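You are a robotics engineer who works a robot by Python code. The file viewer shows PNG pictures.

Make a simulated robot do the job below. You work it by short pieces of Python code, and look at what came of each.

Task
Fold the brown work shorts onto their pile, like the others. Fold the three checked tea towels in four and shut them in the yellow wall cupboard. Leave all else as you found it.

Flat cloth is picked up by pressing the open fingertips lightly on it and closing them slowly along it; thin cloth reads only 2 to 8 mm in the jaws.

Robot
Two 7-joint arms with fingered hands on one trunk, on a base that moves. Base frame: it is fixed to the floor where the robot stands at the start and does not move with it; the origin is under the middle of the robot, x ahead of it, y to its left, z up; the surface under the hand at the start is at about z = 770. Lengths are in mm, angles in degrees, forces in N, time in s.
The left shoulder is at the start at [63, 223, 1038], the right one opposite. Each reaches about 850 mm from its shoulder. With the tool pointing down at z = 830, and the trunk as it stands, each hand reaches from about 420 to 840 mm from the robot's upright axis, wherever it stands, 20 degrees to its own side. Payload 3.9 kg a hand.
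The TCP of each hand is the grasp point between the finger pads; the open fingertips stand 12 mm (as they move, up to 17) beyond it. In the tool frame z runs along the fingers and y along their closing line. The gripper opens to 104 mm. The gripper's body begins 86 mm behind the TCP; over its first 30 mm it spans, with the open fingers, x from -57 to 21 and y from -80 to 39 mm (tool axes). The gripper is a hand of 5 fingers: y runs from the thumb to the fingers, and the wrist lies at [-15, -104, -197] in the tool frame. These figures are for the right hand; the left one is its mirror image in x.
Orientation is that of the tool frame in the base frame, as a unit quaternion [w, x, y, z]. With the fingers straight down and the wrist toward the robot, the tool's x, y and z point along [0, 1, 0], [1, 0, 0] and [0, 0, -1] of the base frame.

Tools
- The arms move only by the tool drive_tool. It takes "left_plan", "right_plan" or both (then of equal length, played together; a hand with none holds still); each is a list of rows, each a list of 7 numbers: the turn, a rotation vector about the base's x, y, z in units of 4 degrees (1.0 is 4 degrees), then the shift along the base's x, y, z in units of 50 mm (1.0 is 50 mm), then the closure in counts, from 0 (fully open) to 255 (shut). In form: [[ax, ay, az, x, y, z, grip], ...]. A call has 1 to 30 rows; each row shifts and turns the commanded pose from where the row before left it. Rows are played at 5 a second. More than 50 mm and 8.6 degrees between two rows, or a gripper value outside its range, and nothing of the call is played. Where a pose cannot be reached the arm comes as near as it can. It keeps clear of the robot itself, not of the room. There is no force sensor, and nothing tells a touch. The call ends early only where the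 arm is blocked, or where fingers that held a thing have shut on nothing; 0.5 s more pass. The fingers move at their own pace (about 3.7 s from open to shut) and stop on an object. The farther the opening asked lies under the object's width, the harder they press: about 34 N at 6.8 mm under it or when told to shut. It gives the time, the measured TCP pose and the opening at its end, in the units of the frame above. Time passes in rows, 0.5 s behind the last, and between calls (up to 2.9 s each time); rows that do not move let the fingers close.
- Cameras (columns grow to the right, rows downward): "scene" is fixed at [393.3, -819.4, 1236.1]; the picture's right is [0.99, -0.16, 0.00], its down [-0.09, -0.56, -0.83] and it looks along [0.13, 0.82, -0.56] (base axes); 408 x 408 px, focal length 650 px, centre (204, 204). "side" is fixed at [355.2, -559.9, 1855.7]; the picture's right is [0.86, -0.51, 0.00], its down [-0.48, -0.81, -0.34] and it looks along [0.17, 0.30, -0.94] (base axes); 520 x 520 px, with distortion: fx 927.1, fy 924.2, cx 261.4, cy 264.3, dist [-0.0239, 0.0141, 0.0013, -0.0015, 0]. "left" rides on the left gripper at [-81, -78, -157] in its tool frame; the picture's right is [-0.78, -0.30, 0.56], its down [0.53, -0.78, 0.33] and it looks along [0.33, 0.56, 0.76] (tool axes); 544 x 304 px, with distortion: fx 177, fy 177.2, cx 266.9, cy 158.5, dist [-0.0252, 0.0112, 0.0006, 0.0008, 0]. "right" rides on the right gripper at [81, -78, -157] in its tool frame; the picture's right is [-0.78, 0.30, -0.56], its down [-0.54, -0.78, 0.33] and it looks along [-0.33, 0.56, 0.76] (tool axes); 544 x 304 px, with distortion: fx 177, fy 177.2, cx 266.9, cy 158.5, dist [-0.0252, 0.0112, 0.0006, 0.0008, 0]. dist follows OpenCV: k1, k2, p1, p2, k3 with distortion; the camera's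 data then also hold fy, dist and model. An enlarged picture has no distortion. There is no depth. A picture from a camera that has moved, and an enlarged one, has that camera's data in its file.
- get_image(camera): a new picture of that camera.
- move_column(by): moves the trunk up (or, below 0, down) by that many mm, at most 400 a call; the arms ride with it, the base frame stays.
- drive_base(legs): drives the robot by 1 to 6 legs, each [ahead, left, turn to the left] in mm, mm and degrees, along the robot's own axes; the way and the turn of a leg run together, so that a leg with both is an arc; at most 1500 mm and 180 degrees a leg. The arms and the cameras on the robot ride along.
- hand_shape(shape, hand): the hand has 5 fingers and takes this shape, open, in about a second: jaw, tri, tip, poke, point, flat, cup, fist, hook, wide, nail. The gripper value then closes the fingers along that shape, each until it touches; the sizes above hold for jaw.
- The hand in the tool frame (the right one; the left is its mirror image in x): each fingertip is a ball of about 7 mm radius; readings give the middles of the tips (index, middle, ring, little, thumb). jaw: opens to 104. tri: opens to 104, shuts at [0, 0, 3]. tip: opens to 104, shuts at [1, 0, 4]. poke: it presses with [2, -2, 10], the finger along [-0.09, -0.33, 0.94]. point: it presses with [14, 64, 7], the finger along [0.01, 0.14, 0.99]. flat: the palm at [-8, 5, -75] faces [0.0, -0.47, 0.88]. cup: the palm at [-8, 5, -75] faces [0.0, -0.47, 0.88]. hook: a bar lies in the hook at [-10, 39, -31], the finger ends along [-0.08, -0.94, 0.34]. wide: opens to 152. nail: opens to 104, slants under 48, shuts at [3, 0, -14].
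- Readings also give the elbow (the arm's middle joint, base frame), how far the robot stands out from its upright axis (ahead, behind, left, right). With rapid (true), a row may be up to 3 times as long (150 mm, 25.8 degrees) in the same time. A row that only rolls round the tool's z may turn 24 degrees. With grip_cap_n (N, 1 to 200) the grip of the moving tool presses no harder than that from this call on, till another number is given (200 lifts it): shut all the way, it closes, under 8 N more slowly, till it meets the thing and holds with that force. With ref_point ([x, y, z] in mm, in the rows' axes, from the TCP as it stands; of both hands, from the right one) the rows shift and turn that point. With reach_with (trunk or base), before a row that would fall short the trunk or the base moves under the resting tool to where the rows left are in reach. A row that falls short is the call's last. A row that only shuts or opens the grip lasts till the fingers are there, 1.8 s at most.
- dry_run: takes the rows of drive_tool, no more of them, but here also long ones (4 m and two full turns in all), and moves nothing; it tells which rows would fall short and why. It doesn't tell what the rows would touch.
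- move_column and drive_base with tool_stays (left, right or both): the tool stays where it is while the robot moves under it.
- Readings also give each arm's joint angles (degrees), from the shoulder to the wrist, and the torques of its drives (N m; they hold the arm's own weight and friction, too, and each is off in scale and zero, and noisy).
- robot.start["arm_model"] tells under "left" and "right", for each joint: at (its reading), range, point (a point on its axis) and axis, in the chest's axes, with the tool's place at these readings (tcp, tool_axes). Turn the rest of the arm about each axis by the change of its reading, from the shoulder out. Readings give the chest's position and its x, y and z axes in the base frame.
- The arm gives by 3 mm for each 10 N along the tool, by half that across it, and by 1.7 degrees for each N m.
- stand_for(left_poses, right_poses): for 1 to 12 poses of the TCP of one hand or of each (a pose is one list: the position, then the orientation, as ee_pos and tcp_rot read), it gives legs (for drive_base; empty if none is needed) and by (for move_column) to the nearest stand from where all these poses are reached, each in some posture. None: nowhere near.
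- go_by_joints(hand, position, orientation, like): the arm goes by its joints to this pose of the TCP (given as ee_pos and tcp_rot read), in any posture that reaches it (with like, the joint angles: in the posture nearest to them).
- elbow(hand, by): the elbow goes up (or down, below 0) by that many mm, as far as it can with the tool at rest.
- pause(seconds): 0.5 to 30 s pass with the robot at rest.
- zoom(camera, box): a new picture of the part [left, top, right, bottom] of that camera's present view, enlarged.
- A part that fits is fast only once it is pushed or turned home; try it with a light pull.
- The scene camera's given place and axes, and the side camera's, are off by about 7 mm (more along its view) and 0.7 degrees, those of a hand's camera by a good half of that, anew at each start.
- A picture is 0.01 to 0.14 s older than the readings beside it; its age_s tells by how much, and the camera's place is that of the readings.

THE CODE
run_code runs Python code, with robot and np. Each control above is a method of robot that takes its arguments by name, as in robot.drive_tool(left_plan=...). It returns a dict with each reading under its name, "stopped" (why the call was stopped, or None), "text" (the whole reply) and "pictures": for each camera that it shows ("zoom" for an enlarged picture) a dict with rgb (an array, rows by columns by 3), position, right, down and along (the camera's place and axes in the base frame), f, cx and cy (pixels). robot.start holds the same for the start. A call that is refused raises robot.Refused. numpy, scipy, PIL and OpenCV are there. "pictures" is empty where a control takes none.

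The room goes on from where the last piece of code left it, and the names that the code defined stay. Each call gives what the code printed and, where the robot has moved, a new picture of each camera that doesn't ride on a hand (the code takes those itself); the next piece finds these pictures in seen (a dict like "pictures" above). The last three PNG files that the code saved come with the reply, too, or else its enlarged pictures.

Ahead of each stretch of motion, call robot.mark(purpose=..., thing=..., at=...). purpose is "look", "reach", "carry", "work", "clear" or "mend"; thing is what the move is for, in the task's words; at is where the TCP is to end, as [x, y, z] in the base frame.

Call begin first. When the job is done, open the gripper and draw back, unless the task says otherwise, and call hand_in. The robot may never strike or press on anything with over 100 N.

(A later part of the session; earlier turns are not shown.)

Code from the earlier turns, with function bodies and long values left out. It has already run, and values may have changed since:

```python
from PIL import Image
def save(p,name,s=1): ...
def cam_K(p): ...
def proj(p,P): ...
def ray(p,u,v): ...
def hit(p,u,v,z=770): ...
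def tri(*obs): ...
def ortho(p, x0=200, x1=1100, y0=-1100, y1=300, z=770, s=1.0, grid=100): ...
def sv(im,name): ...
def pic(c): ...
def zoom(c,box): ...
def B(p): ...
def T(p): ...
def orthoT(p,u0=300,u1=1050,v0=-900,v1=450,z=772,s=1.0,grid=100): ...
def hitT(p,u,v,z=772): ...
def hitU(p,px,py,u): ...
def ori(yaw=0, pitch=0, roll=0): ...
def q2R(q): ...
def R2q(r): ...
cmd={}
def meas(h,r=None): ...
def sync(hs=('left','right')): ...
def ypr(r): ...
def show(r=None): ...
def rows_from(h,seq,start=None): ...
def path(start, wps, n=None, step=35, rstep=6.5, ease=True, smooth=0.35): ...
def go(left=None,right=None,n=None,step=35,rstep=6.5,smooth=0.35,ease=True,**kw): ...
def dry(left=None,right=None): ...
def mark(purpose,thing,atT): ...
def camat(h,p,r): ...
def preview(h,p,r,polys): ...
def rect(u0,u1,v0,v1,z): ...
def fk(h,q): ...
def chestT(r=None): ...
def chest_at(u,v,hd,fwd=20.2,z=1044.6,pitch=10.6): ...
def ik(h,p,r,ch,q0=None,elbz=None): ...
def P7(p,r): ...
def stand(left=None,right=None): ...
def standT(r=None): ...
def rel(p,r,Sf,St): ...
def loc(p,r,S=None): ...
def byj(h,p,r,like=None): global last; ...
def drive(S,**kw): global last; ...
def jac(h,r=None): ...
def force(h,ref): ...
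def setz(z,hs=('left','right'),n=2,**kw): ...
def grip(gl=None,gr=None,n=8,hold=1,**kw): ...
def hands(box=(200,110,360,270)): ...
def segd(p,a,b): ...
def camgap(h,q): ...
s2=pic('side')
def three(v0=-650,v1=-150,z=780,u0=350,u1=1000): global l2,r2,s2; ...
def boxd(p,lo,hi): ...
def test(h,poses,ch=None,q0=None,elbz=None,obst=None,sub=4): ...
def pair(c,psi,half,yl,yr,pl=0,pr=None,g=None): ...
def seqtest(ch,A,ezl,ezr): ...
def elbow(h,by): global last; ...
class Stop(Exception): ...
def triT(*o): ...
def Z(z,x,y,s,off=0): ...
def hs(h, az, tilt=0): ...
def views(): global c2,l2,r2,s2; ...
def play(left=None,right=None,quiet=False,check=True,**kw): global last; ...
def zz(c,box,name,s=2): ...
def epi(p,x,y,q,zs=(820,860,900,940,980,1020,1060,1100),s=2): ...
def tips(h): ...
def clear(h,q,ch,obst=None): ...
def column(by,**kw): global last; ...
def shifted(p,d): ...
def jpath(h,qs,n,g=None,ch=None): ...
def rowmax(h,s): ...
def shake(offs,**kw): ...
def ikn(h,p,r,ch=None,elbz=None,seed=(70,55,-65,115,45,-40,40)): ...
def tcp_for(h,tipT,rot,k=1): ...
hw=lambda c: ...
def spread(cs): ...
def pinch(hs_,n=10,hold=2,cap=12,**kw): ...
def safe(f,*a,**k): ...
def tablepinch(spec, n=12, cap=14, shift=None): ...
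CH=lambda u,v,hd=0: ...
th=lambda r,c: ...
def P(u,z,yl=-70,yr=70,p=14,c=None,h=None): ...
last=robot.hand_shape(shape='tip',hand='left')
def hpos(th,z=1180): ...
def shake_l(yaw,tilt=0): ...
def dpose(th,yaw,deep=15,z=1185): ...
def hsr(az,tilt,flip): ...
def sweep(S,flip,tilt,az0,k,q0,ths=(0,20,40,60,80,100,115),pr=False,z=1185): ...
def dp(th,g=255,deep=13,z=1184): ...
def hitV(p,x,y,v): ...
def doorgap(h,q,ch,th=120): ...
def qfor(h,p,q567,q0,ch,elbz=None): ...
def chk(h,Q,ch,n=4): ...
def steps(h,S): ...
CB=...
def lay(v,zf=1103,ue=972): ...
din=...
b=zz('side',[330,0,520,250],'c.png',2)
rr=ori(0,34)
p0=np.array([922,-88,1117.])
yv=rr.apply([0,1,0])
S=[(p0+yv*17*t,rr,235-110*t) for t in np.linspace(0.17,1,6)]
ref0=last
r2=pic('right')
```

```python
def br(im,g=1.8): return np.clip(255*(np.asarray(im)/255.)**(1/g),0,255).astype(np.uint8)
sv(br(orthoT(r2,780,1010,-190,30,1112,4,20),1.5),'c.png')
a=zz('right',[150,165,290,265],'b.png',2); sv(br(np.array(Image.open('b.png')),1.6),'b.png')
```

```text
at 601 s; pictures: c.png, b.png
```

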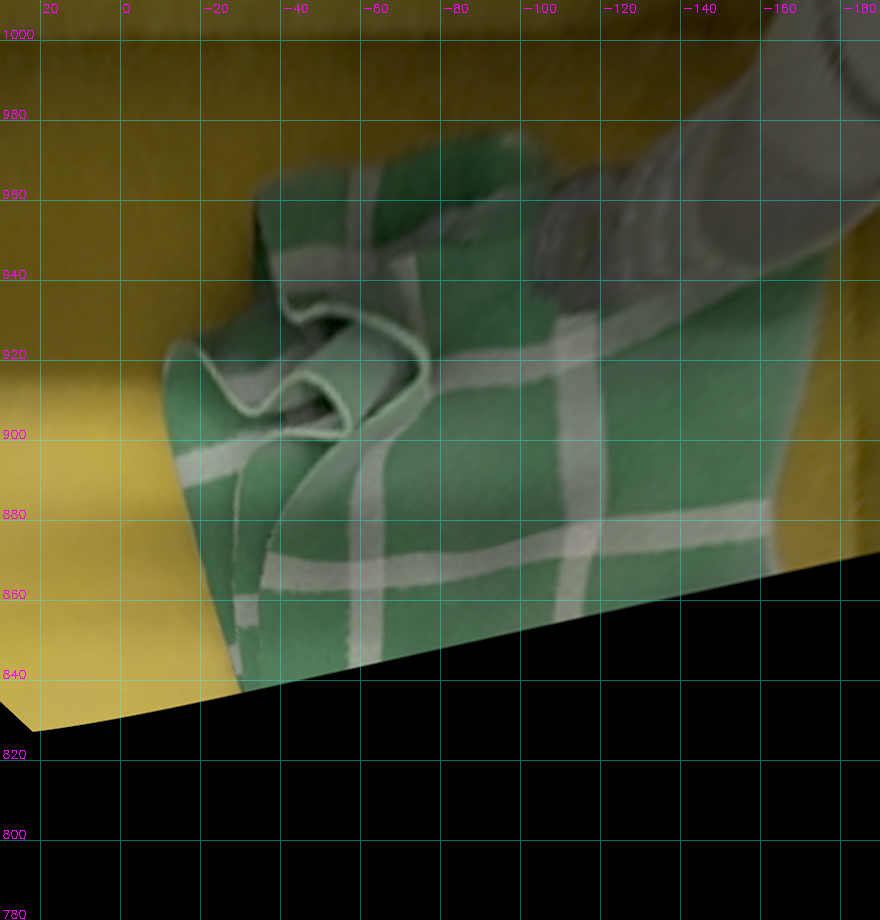

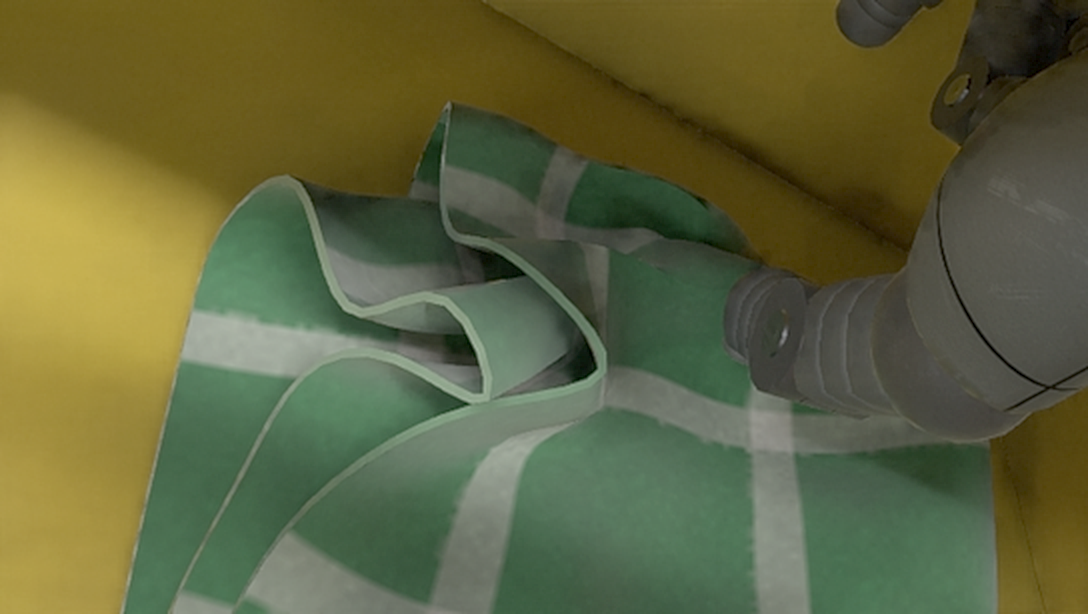

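```python
mark('work','green tea towel',(955,-46,1126))
St=[((880,-62,1158),rr,215),((862,-54,1132),rr,235),((875,-53,1126),rr,235),((955,-46,1126),rr,235)]
test('right',St[-1:],obst=CB)
safe(go,right=St[:2],step=18,quiet=True)
safe(go,right=St[2:],step=14,quiet=True)
safe(go,right=[((945,-50,1155),rr,235),((860,-70,1165),rr,235)],step=25)
r2=pic('right'); save(r2,'a.png',2); sv(br(orthoT(r2,740,1010,-190,30,1112,3.5,20),1.5),'c.png')
```

```text
r [ 955.  -46. 1126.] e 0.0 q [ 81.  -0. -32.  35.   7. -43.  27.] elb [ 480. -147. 1147.] cam 107 cup/table [ 32 297]
t 606.8 stopped: None
  left [560.5 314.6 900. ] ypr [-69.7  20.3   0.1] w 54.0 err [ 0.6 -0.  -0.3] elb [ 352.4  517.  1303. ] q [-53.9 134.4   4.4 100.8  43.8  41.3  36.6]
  right [ 859.3  -70.3 1165.1] ypr [-0.  34.1 -0.2] w 9.5 err [-0.7 -0.3  0.1] elb [ 459.7 -222.2 1089. ] q [ 70.6  12.4 -33.1  76.6   9.7 -68.3  30.3]
  base [134.7  67.1] 0.1 chest [ 114.7   61.8 1189.7] trunk [-304.0, 87.0]
at 607 s; pictures: scene, side, a.png, c.png
```

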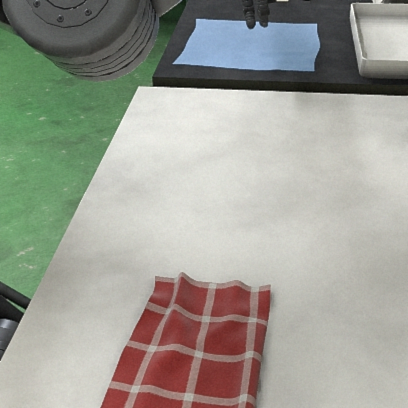

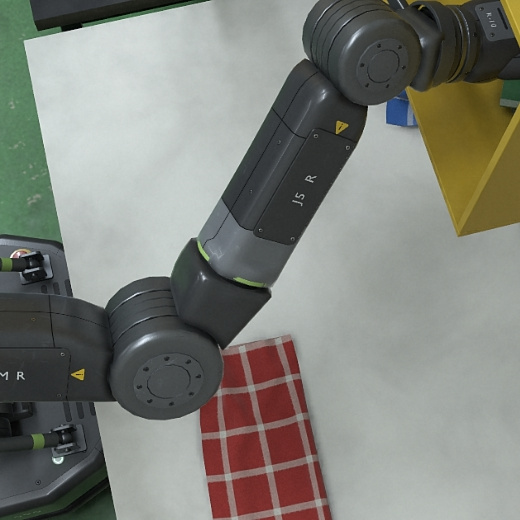

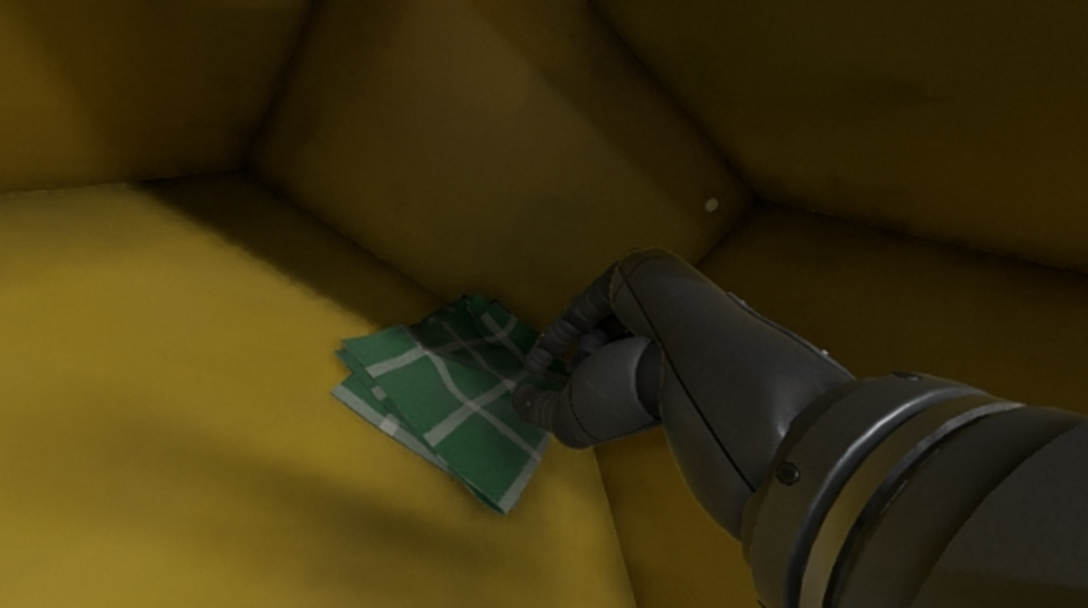

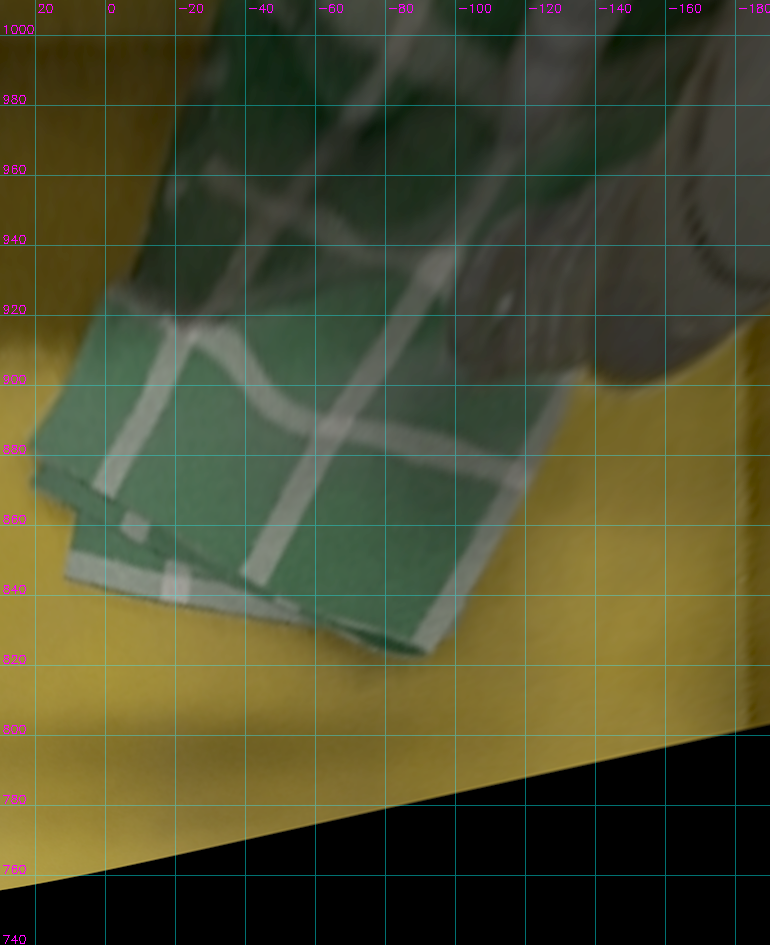

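```python
a=zz('right',[155,135,305,265],'b.png',2); sv(br(np.array(Image.open('b.png')),1.8),'b.png')
```

```text
at 607 s; pictures: b.png
```

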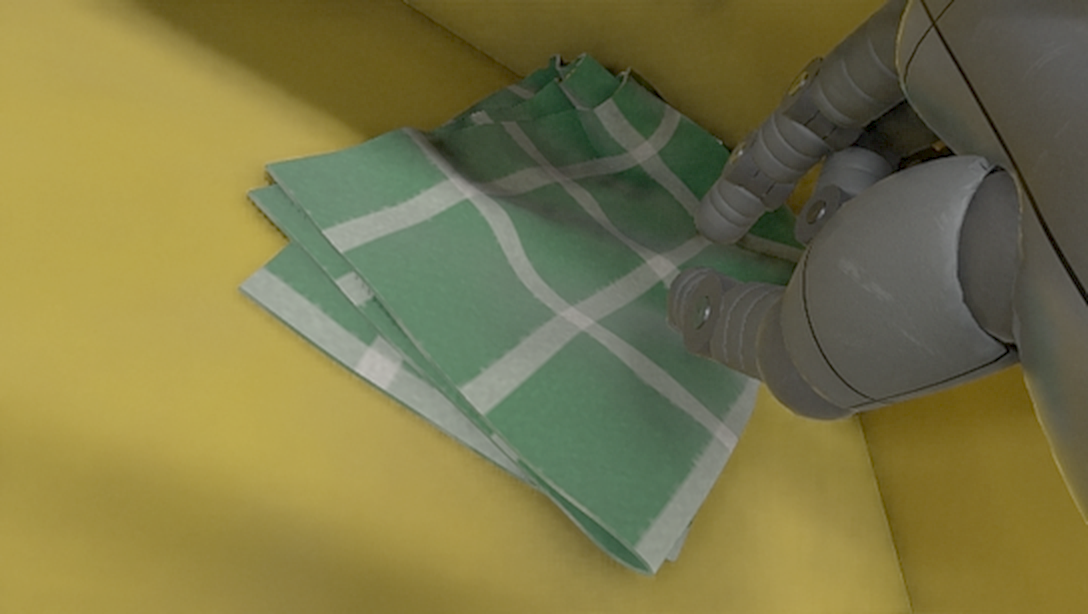

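```python
mark('mend','green tea towel',(805,-92,1120))
ra,rb=ori(-14,32),ori(12,32)
pa=tcp_for('right',(866,-55,1113),ra,4); pb=tcp_for('right',(808,-92,1113),rb,4); print(pa,pb)
test('right',[(pa,ra,0),(pb,rb,0)],obst=CB)
safe(go,right=[(pa+[0,0,20],ra,235),(pa,ra,235)],step=14); 
safe(go,right=[(pb,rb,235)],n=8,quiet=True)
safe(go,right=[(pb+[-3,0,25],rb,235),((790,-85,1160),ori(4,32),235)],step=20)
r2=pic('right'); save(r2,'a.png',2); sv(br(orthoT(r2,740,1010,-190,30,1112,3.5,20),1.5),'c.png')
a=zz('right',[155,135,305,265],'b.png',2); sv(br(np.array(Image.open('b.png')),1.8),'b.png')
```

```text
[ 874.3  -56.9 1122.1] [ 816.3  -90.  1122.1]
   r [ 874.  -57. 1122.] e 0.0 q [ 71.   5. -37.  67.  -6. -72.  45.] elb [ 466. -176. 1087.] cam 107 cup/table [ 41 246]
   r [ 816.  -90. 1122.] e 0.0 q [ 62.  23. -31.  89.  26. -65.  21.] elb [ 428. -277. 1052.] cam 107 cup/table [  8 212]
t 608.3 stopped: None
  left [560.  314.6 900.1] ypr [-69.7  20.3   0.1] w 54.0 err [ 0.1  0.  -0.2] elb [ 353.7  516.3 1303. ] q [-54.  134.5   4.5 100.8  43.8  41.3  36.6]
  right [ 872.9  -56.4 1125.7] ypr [-13.9  32.3  -0.3] w 10.0 err [-1.4  0.5  3.6] elb [ 464.3 -177.2 1087. ] q [ 70.8   4.8 -36.9  67.3  -6.7 -72.7  44. ]
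  base [134.7  67.1] 0.1 chest [ 113.5   62.4 1189.7] trunk [-304.0, 87.0]
t 611.7 stopped: None
  left [560.7 314.5 900. ] ypr [-69.7  20.3   0.1] w 54.0 err [ 0.8 -0.1 -0.3] elb [ 353.4  517.3 1303. ] q [-53.9 134.4   4.5 100.8  43.8  41.3  36.6]
  right [ 789.2  -85.4 1159.9] ypr [ 3.9 31.9 -0.1] w 9.2 err [-0.8 -0.4 -0.1] elb [ 438.2 -266.9 1064. ] q [ 64.8  20.5 -31.5  95.6  17.4 -77.9  30. ]
  base [134.7  67.1] 0.1 chest [ 114.6   61.7 1189.8] trunk [-304.0, 87.0]
at 612 s; pictures: scene, side, a.png, c.png, b.png
```

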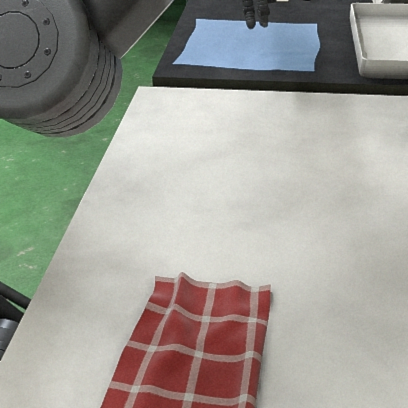

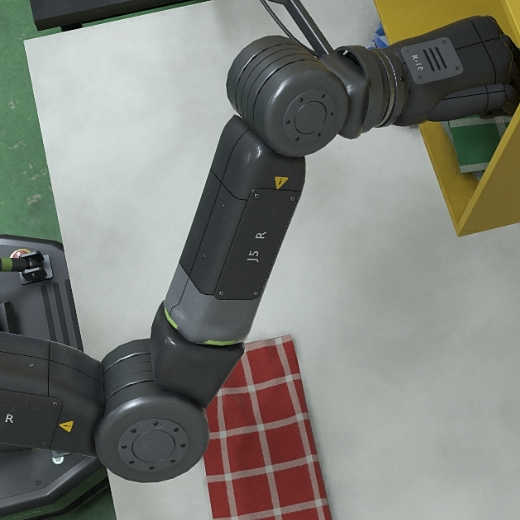

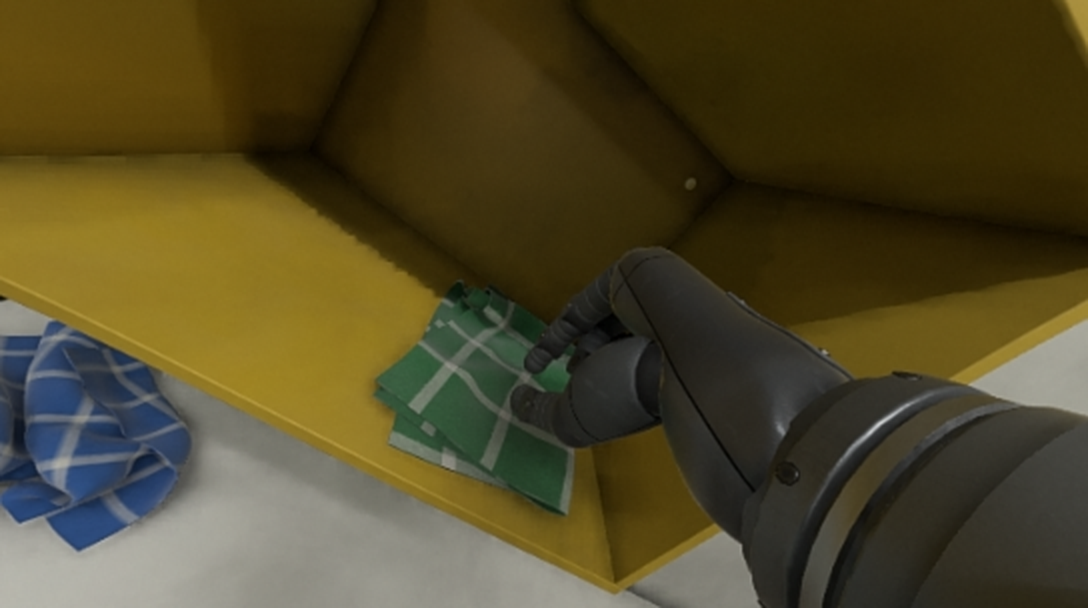

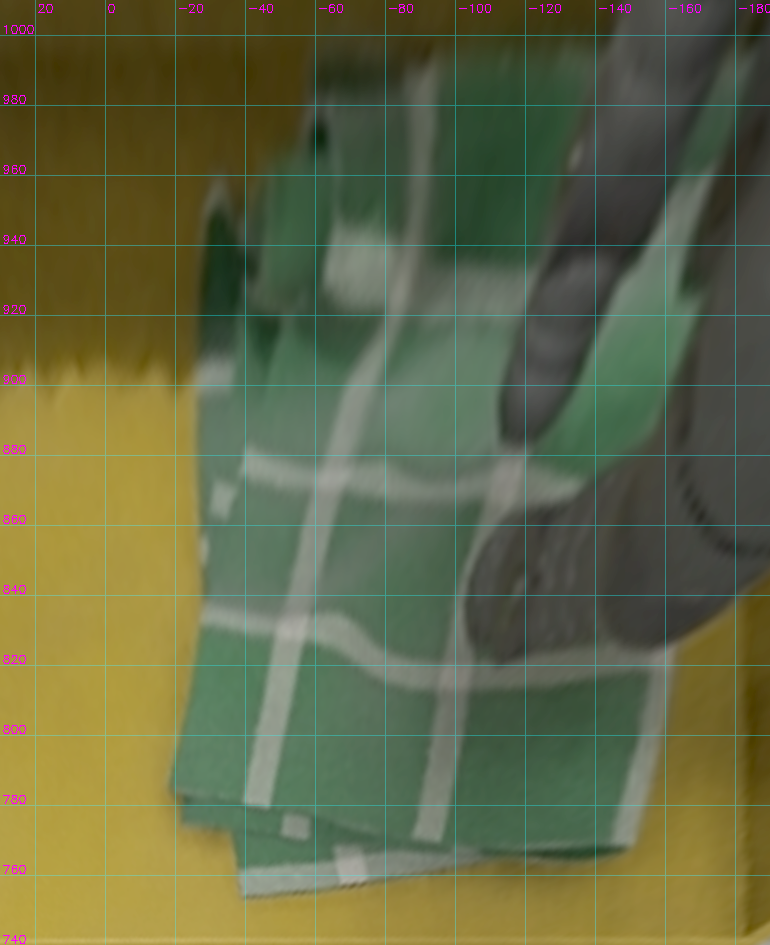

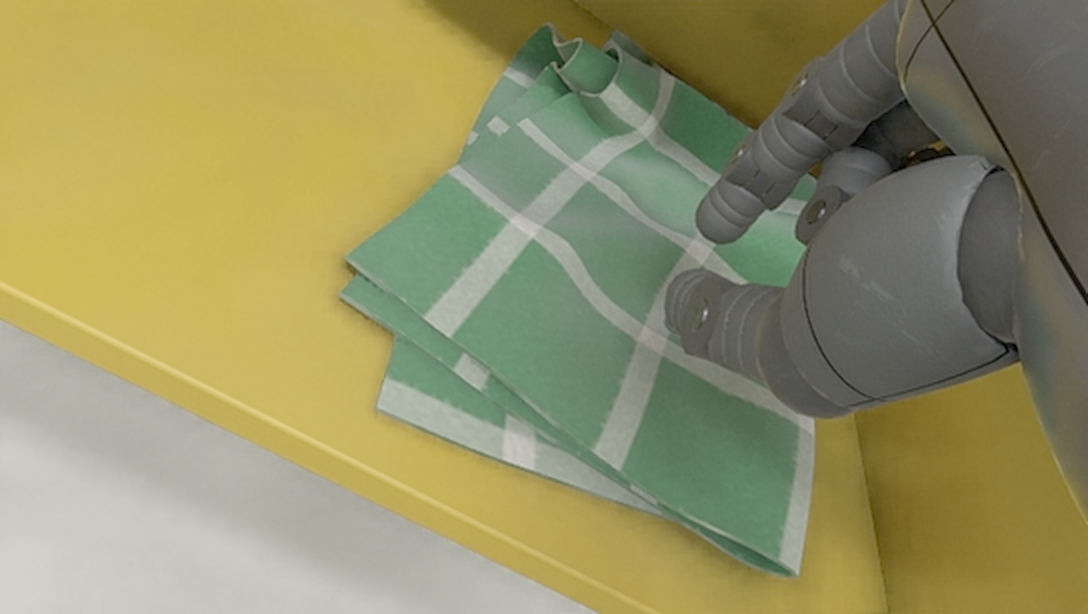

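```python
def din_(v,yaw=0): return [((650,v,1152),ori(yaw,24),255),((745,v,1142),ori(yaw,28),255),((830,v,1134),ori(yaw,32),255),((935,v,1124),ori(yaw,34),255)]
qr=np.array(last['right_joint angles'])
for S in [(135,67,0),(160,0,0),(185,-40,0),(190,-90,0)]:
    print(S); ch=CH(*S)
    for yaw,seed in ((86,(40,40,-30,80,85,-85,-60)),(-94,(70,20,-60,90,-40,-80,150))):
        q=ikn('right',(525,-351,782),ori(yaw,1.5),ch,elbz=1020,seed=seed)
    test('right',din_(48,4)[-1:],ch=ch,obst=CB,sub=1)
```

```text
(135, 67, 0)
  ikn right [ 22.  56. -20.  72.  98. -85. -94.] e 0.0 elb [ 235. -423. 1020.] cam 57 (284, 55)
  ikn right [  33.   54.  -51.  101.   28. -109.  128.] e 0.0 elb [ 270. -410. 1020.] cam 107 (171, 55)
   r [ 935.   48. 1124.] e 0.0 q [ 82.  -6. -39.  35.   6. -44.  34.] elb [ 475. -106. 1151.] cam 107 cup/table [ 16 311]
(160, 0, 0)
  ikn right [ 14.  58. -21.  89.  98. -76. -83.] e 0.0 elb [ 234. -496. 1020.] cam 70 (284, 55)
  ikn right [  44.   52.  -70.  108.   37. -113.  145.] e 0.0 elb [ 328. -469. 1036.] cam 107 (171, 55)
   r [ 935.   48. 1124.] e 0.0 q [ 82. -12. -42.  35.   0. -48.  42.] elb [ 493. -139. 1152.] cam 107 cup/table [ 16 312]
(185, -40, 0)
  ikn right [  9.  59. -21.  99.  95. -71. -76.] e 0.0 elb [ 243. -539. 1020.] cam 78 (284, 55)
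  ikn right [  55.   50.  -86.  113.   45. -113.  159.] e 0.0 elb [ 383. -500. 1055.] cam 107 (171, 55)
   r [ 935.   48. 1124.] e 0.0 q [ 81. -15. -44.  39.  -3. -53.  46.] elb [ 512. -163. 1145.] cam 107 cup/table [ 16 305]
(190, -90, 0)
  ikn right [ 13.  59. -30. 105.  92. -66. -68.] e 0.0 elb [ 260. -587. 1020.] cam 87 (284, 55)
  ikn right [  63.   42.  -97.  113.   52. -113.  169.] e 0.0 elb [ 430. -517. 1064.] cam 107 (171, 55)
   r [ 935.   48. 1124.] e 1.3 q [ 96. -21. -90.  22.  34. -44.  65.] elb [ 505. -175. 1211.] cam 107 cup/table [ 17 368]
at 612 s; pictures: none, as the robot has not moved
```

```python
R=[((690,-95,1158),ori(8,30),200),((590,-250,1000),ori(45,14),140),((527,-351,850),ori(84,2),118)]
test('right',R,obst=CB)
mark('reach','red tea towel',(525,-351,781))
safe(go,right=R)
print(camgap('right',np.array(last['right_joint angles'])))
views(); sv(np.vstack([orthoT(p,400,650,-600,-120,776,2,50) for p in (s2,r2)]),'c.png')
```

```text
r [ 690.  -95. 1158.] e 0.0 q [ 58.  28. -27. 117.  25. -90.  32.] elb [ 409. -304. 1043.] cam 107 cup/table [ 29 203]
   r [ 590. -250. 1000.] e 0.0 q [ 22.  50.   5. 109.  81. -80. -25.] elb [ 246. -410.  999.] cam 102 cup/table [ 72 121]
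   r [ 527. -351.  850.] e 0.0 q [ 19.  52.  -2.  81.  90. -98. -84.] elb [ 233. -417. 1003.] cam 36 cup/table [160 118]
t 616.2 stopped: None
  left [560.1 313.2 900.5] ypr [-69.7  20.2   0.1] w 54.0 err [ 0.2 -1.4  0.2] elb [ 353.7  516.3 1303. ] q [-54.  134.5   4.5 100.6  43.8  41.4  36.6]
  right [ 525.5 -353.4  850.5] ypr [84.   2.   0.1] w 55.0 err [-1.5 -2.4  0.5] elb [ 228.9 -432.5 1019. ] q [ 19.3  56.1  -7.1  81.5  94.9 -93.7 -83.2]
  base [134.8  67.1] 0.1 chest [ 113.3   60.1 1189.8] trunk [-304.0, 87.0]
42.52085037420898
at 616 s; pictures: scene, side, a.png, b.png, c.png
```

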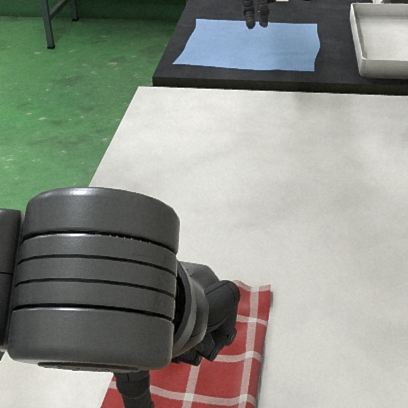

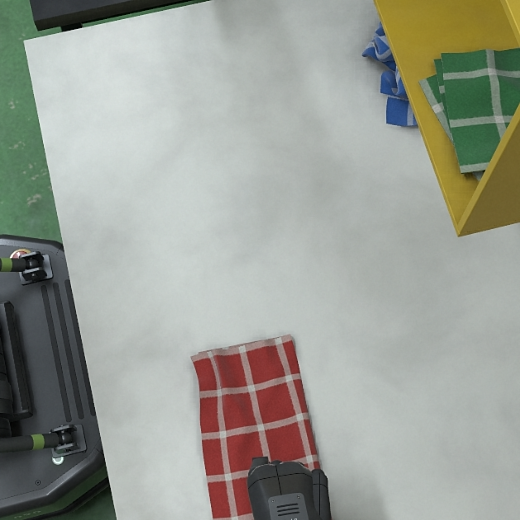

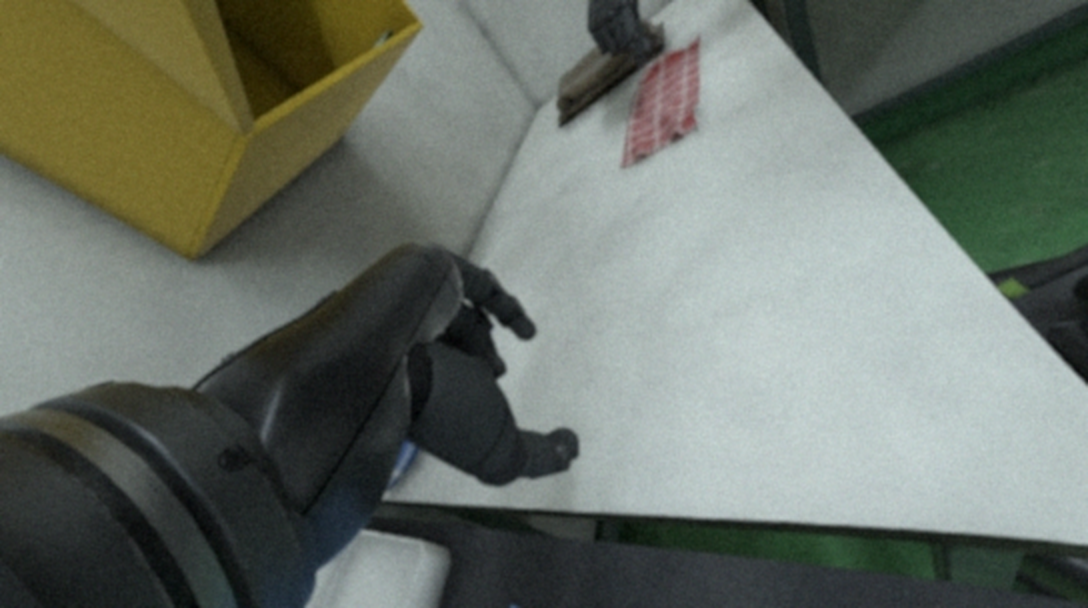

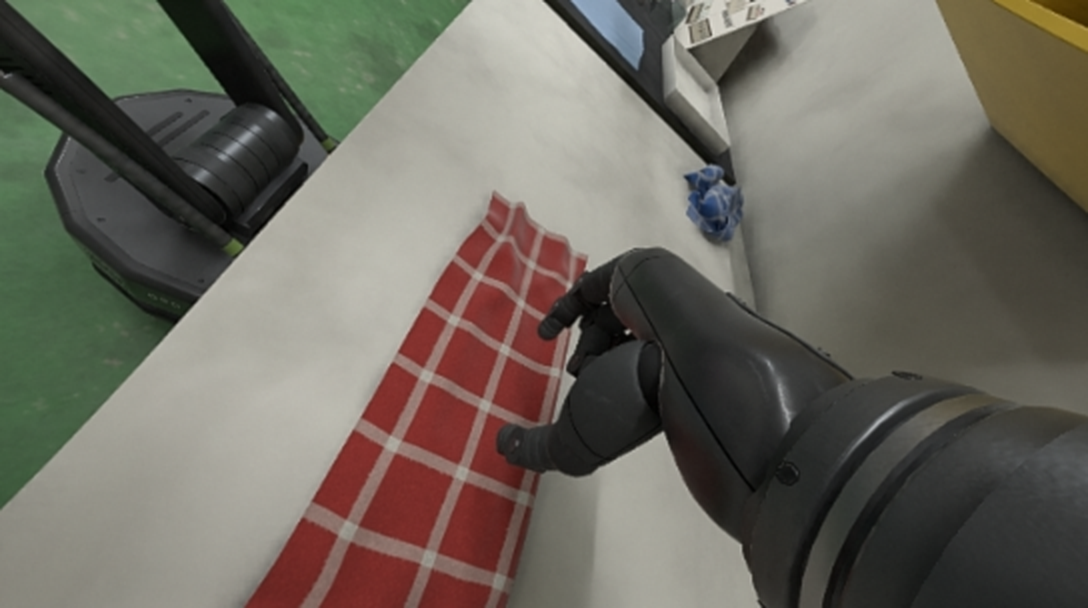

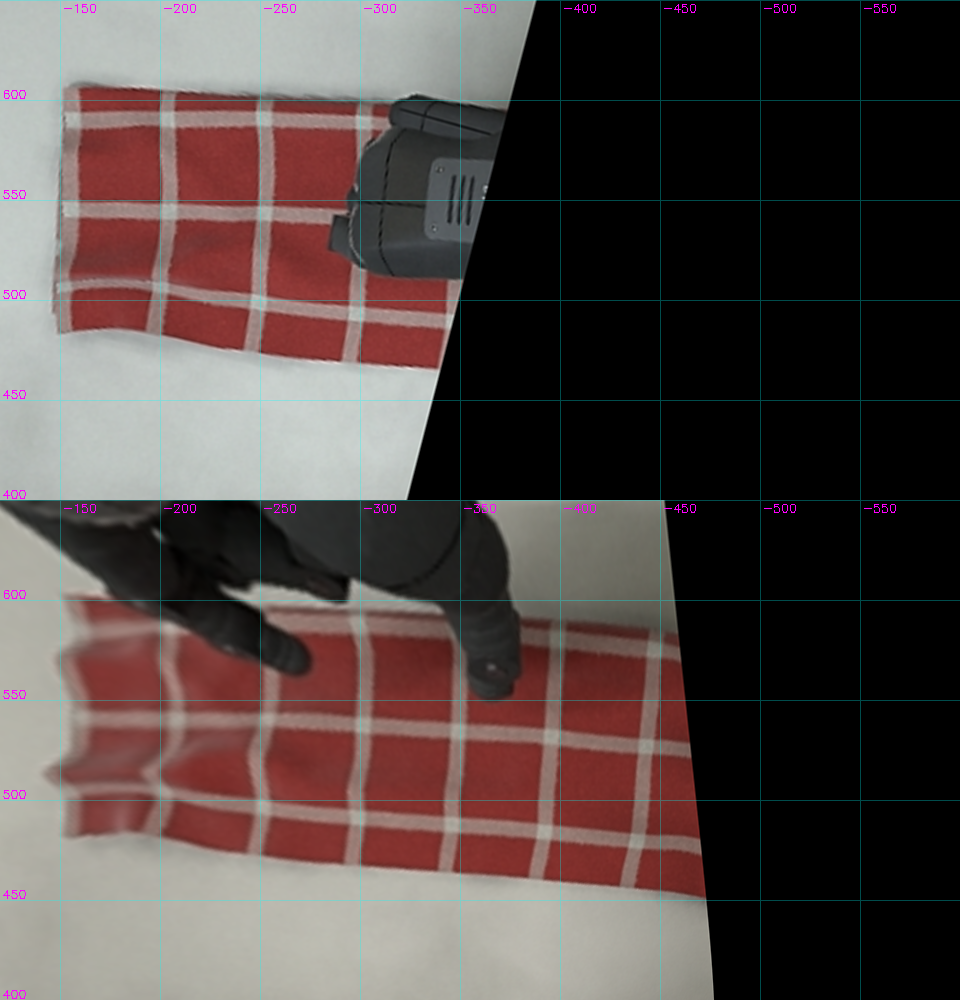

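```python
elbow('right',45); print(camgap('right',np.array(last['right_joint angles'])))
rp=ori(87,1.5); pp=np.array([529,-345,780.5])
go(right=[(pp+[0,0,18],rp,118),(pp,rp,118)],n=6,quiet=True)
print(meas('right')[0]-pp, tips('right')[[0,4]],camgap('right',np.array(last['right_joint angles'])))
S=[(pp,rp,118+(175-118)*t) for t in np.linspace(0.2,1,5)]
safe(play,right=S,grip_cap_n=14)
a=zz('right',[170,110,330,270],'a.png',2); b=zz('scene',[60,240,300,408],'b.png',2)
```

```text
None [ 226.6 -457.1 1064. ] [24.5, 65.5, -23.8, 81.7, 106.3, -83.3, -85.0]
59.08477766945978
[-1.7 -1.3  2.9] [[ 529.  -310.7  780.6]
 [ 525.4 -380.9  779.5]] 61.711828735270416
t 621.1 stopped: None
  left [559.7 313.6 900.7] ypr [-69.7  20.2   0.1] w 54.0 err [-0.2 -1.   0.4] elb [ 353.7  516.3 1303. ] q [-54.1 134.5   4.5 100.6  43.8  41.4  36.6]
  right [ 527.5 -346.8  783.3] ypr [86.8  1.4  0. ] w 33.0 err [-1.5 -1.8  2.8] elb [ 238.5 -437.  1032. ] q [ 24.3  58.6 -26.9  74.  101.2 -81.8 -93. ]
  base [134.8  67.1] 0.1 chest [ 112.6   60.5 1190.1] trunk [-304.0, 87.0]
at 621 s; pictures: scene, side, a.png, b.png
```

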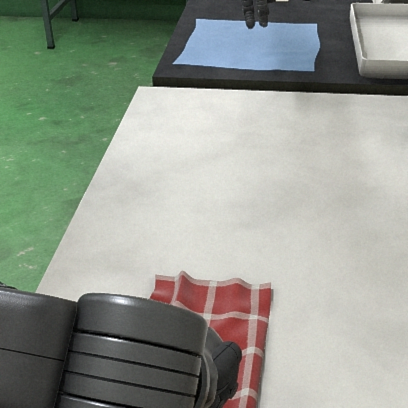

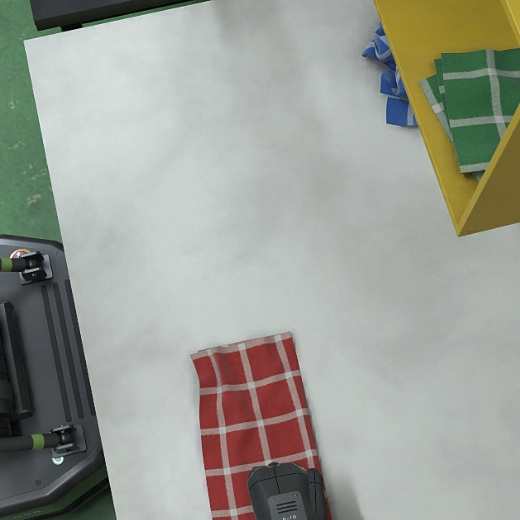

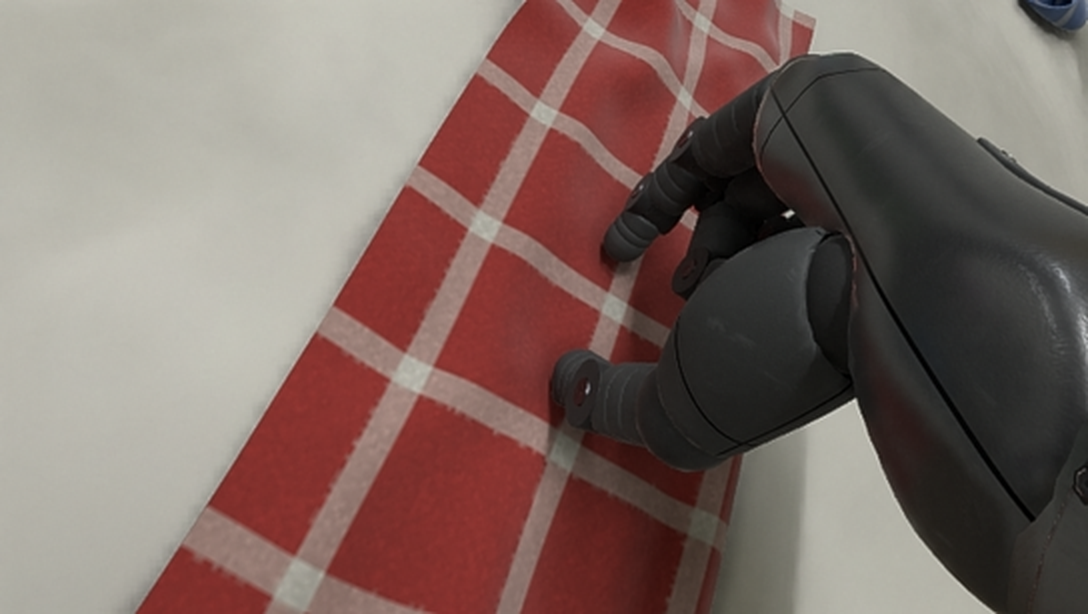

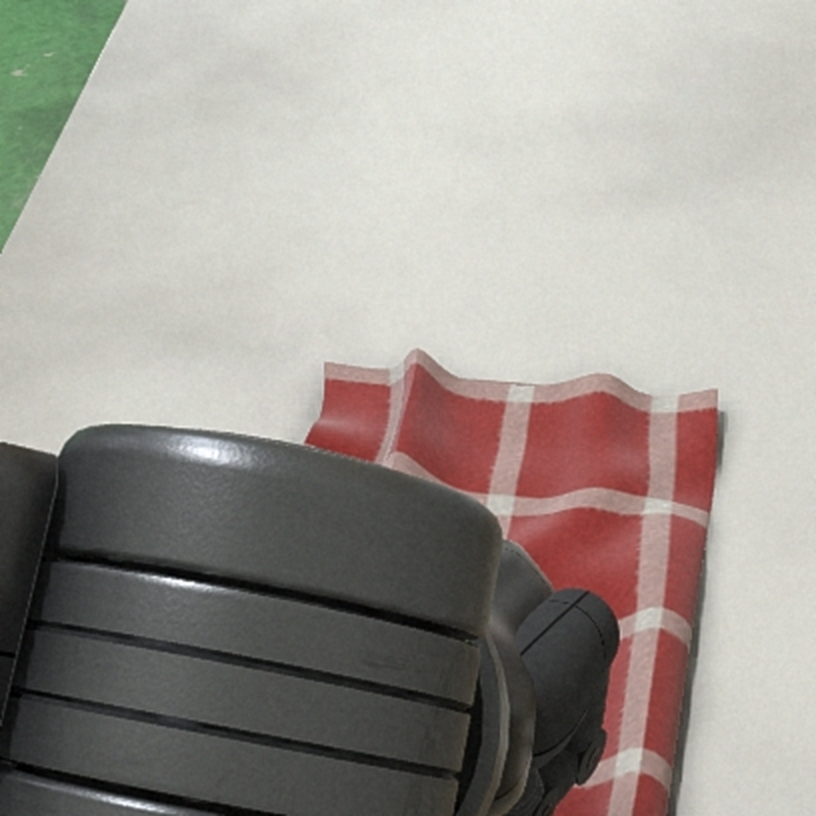

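```python
print(tips('right')[[0,4]])
r2=pic('right'); sv(orthoT(r2,440,620,-440,-260,776,4,20),'c.png')
```

```text
[[ 529.1 -322.9  780. ]
 [ 525.9 -370.8  780. ]]
at 621 s; pictures: c.png
```

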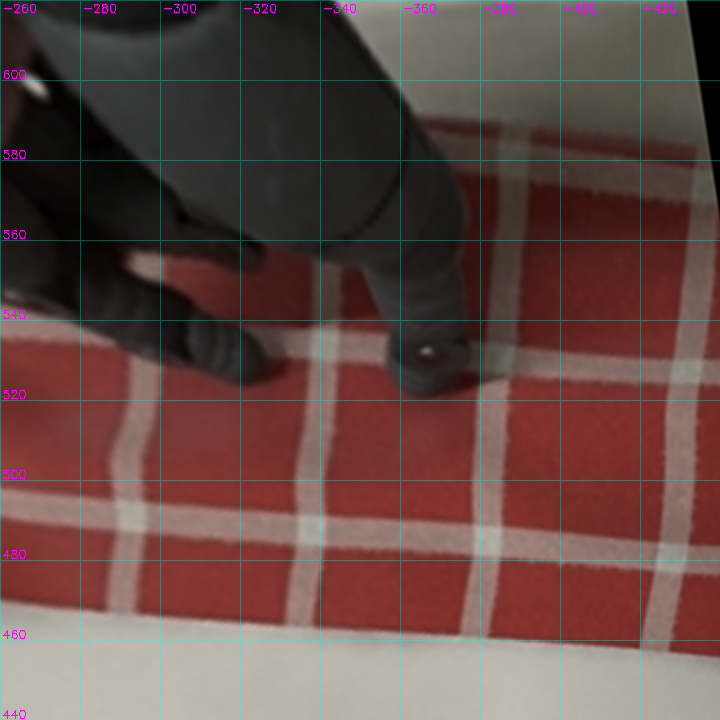

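```python
mark('mend','red tea towel',(529,-338,780))
rp=ori(87,0.5); pp=np.array([530.5,-338.5,779.8]); dv=rp.apply([0,1,0]); dv[2]=0
safe(go,right=[((529,-344,793),rp,165),(pp+[0,0,13],rp,100)],n=4,quiet=True)
safe(go,right=[(pp,rp,100)],n=3,quiet=True); print(meas('right')[0]-pp, tips('right')[[0,4]])
r2=pic('right'); o1=orthoT(r2,440,620,-440,-260,776,3,20)
S=[(pp+dv*0.2*60*t,rp,100+60*t) for t in np.linspace(0.2,1,5)]
safe(play,right=S,grip_cap_n=14); print(tips('right')[[0,4]])
r2=pic('right'); sv(np.hstack([o1,orthoT(r2,440,620,-440,-260,776,3,20)]),'c.png')
a=zz('right',[170,110,330,270],'a.png',2)
```

```text
[-0.2 -0.1  2.5] [[ 533.2 -299.   778.3]
 [ 528.4 -378.3  779.8]]
t 625.5 stopped: None
  left [559.6 314.2 900.5] ypr [-69.7  20.3   0.1] w 54.0 err [-0.3 -0.4  0.2] elb [ 353.7  516.3 1303. ] q [-54.1 134.5   4.6 100.6  43.8  41.4  36.6]
  right [ 530.8 -325.6  783. ] ypr [86.9  0.3 -0.2] w 38.0 err [-0.3  0.9  3.2] elb [ 239.9 -434.5 1028. ] q [ 24.1  57.8 -27.6  77.8  98.9 -79.9 -89. ]
  base [134.7  67.2] 0.1 chest [ 112.6   61.2 1190.1] trunk [-304.0, 87.0]
[[ 532.7 -296.3  779.3]
 [ 530.3 -352.6  780.4]]
at 626 s; pictures: scene, side, c.png, a.png
```

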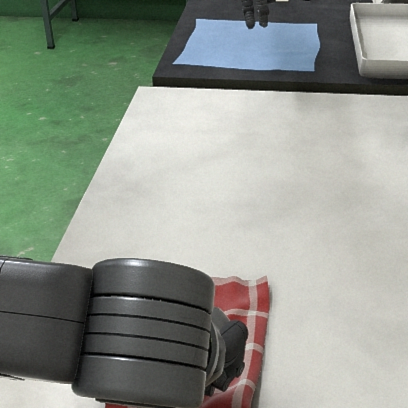

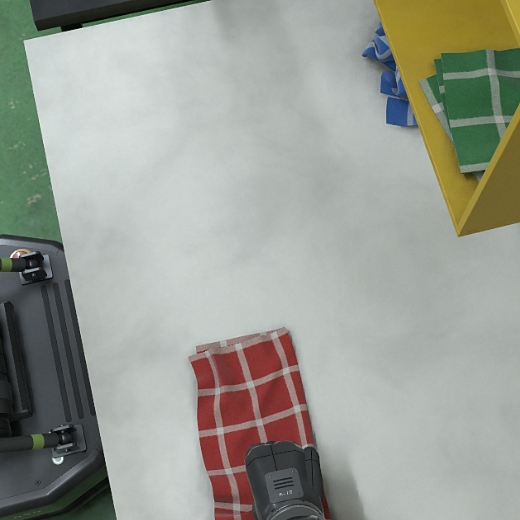

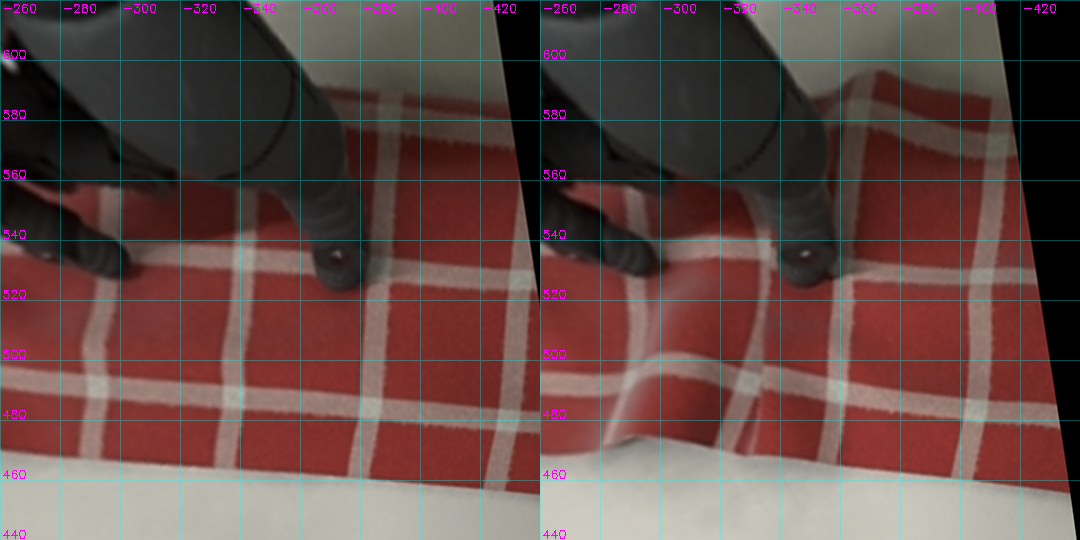

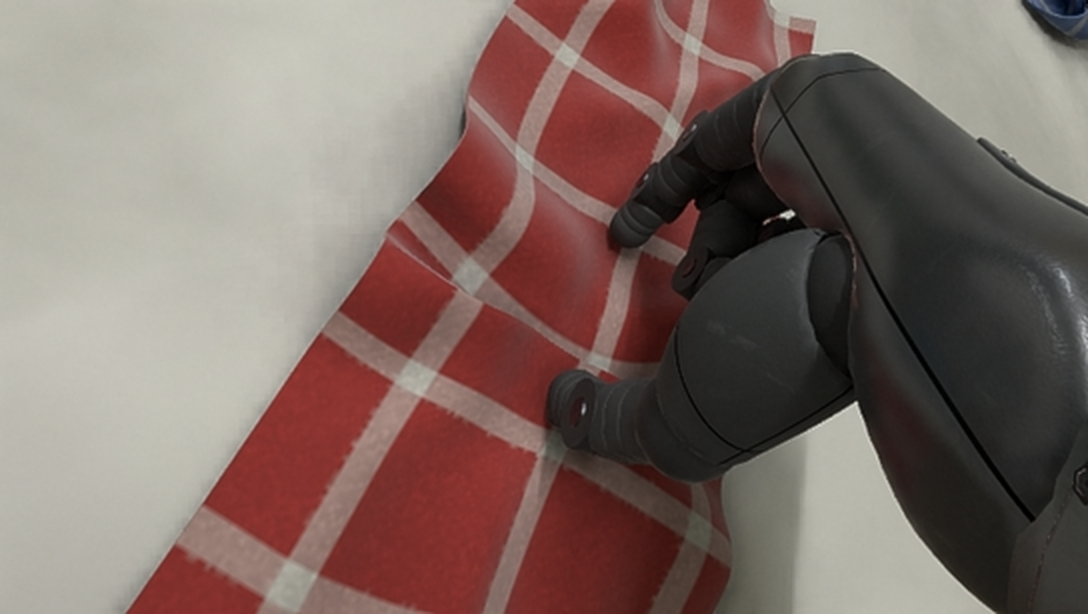

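```python
tablepinch({'right':(cmd['right'][0],rp,160)},n=7,cap=14,shift={'right':dv*17})
print(tips('right')[[0,4]])
a=zz('right',[170,110,330,270],'a.png',2)
mark('carry','red tea towel',(925,48,1120))
p=cmd['right'][0]
safe(go,right=[((p[0],p[1]+4,862),ori(84,3),255)],step=18)
print(camgap('right',np.array(last['right_joint angles'])))
b=zz('right',[150,110,330,290],'b.png',2); c=zz('left',[280,0,380,90],'c.png',2)
```

```text
t 628.4 stopped: None
  left [560.1 313.4 900.6] ypr [-69.7  20.2   0.1] w 54.0 err [ 0.1 -1.2  0.3] elb [ 353.7  516.3 1303. ] q [-54.1 134.5   4.5 100.6  43.8  41.4  36.6]
  right [ 531.5 -309.3  784.2] ypr [86.8  0.4 -0.1] w 9.2 err [-0.5  0.2  0.4] elb [ 240.3 -432.3 1025. ] q [ 24.   57.2 -27.9  80.5  98.  -79.  -86.2]
  base [134.7  67.2] 0.1 chest [ 113.2   60.3 1190. ] trunk [-304.0, 87.0]
[[ 530.1 -300.4  781.3]
 [ 531.1 -316.4  782.6]]
t 629.8 stopped: None
  left [560.  313.3 900.5] ypr [-69.7  20.2   0.1] w 54.0 err [ 0.1 -1.3  0.2] elb [ 353.7  516.3 1303. ] q [-54.3 134.5   4.6 100.5  43.8  41.4  36.6]
  right [ 531.2 -305.9  862.4] ypr [84.3  2.9  0.1] w 8.0 err [-0.9 -0.4  0.4] elb [ 233.2 -451.  1057. ] q [ 25.8  63.5 -24.6  88.3 104.7 -81.4 -77.6]
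  base [134.8  67.1] 0.1 chest [ 113.    60.1 1190.6] trunk [-304.0, 87.0]
64.0236428076896
at 630 s; pictures: scene, side, a.png, b.png, c.png
```

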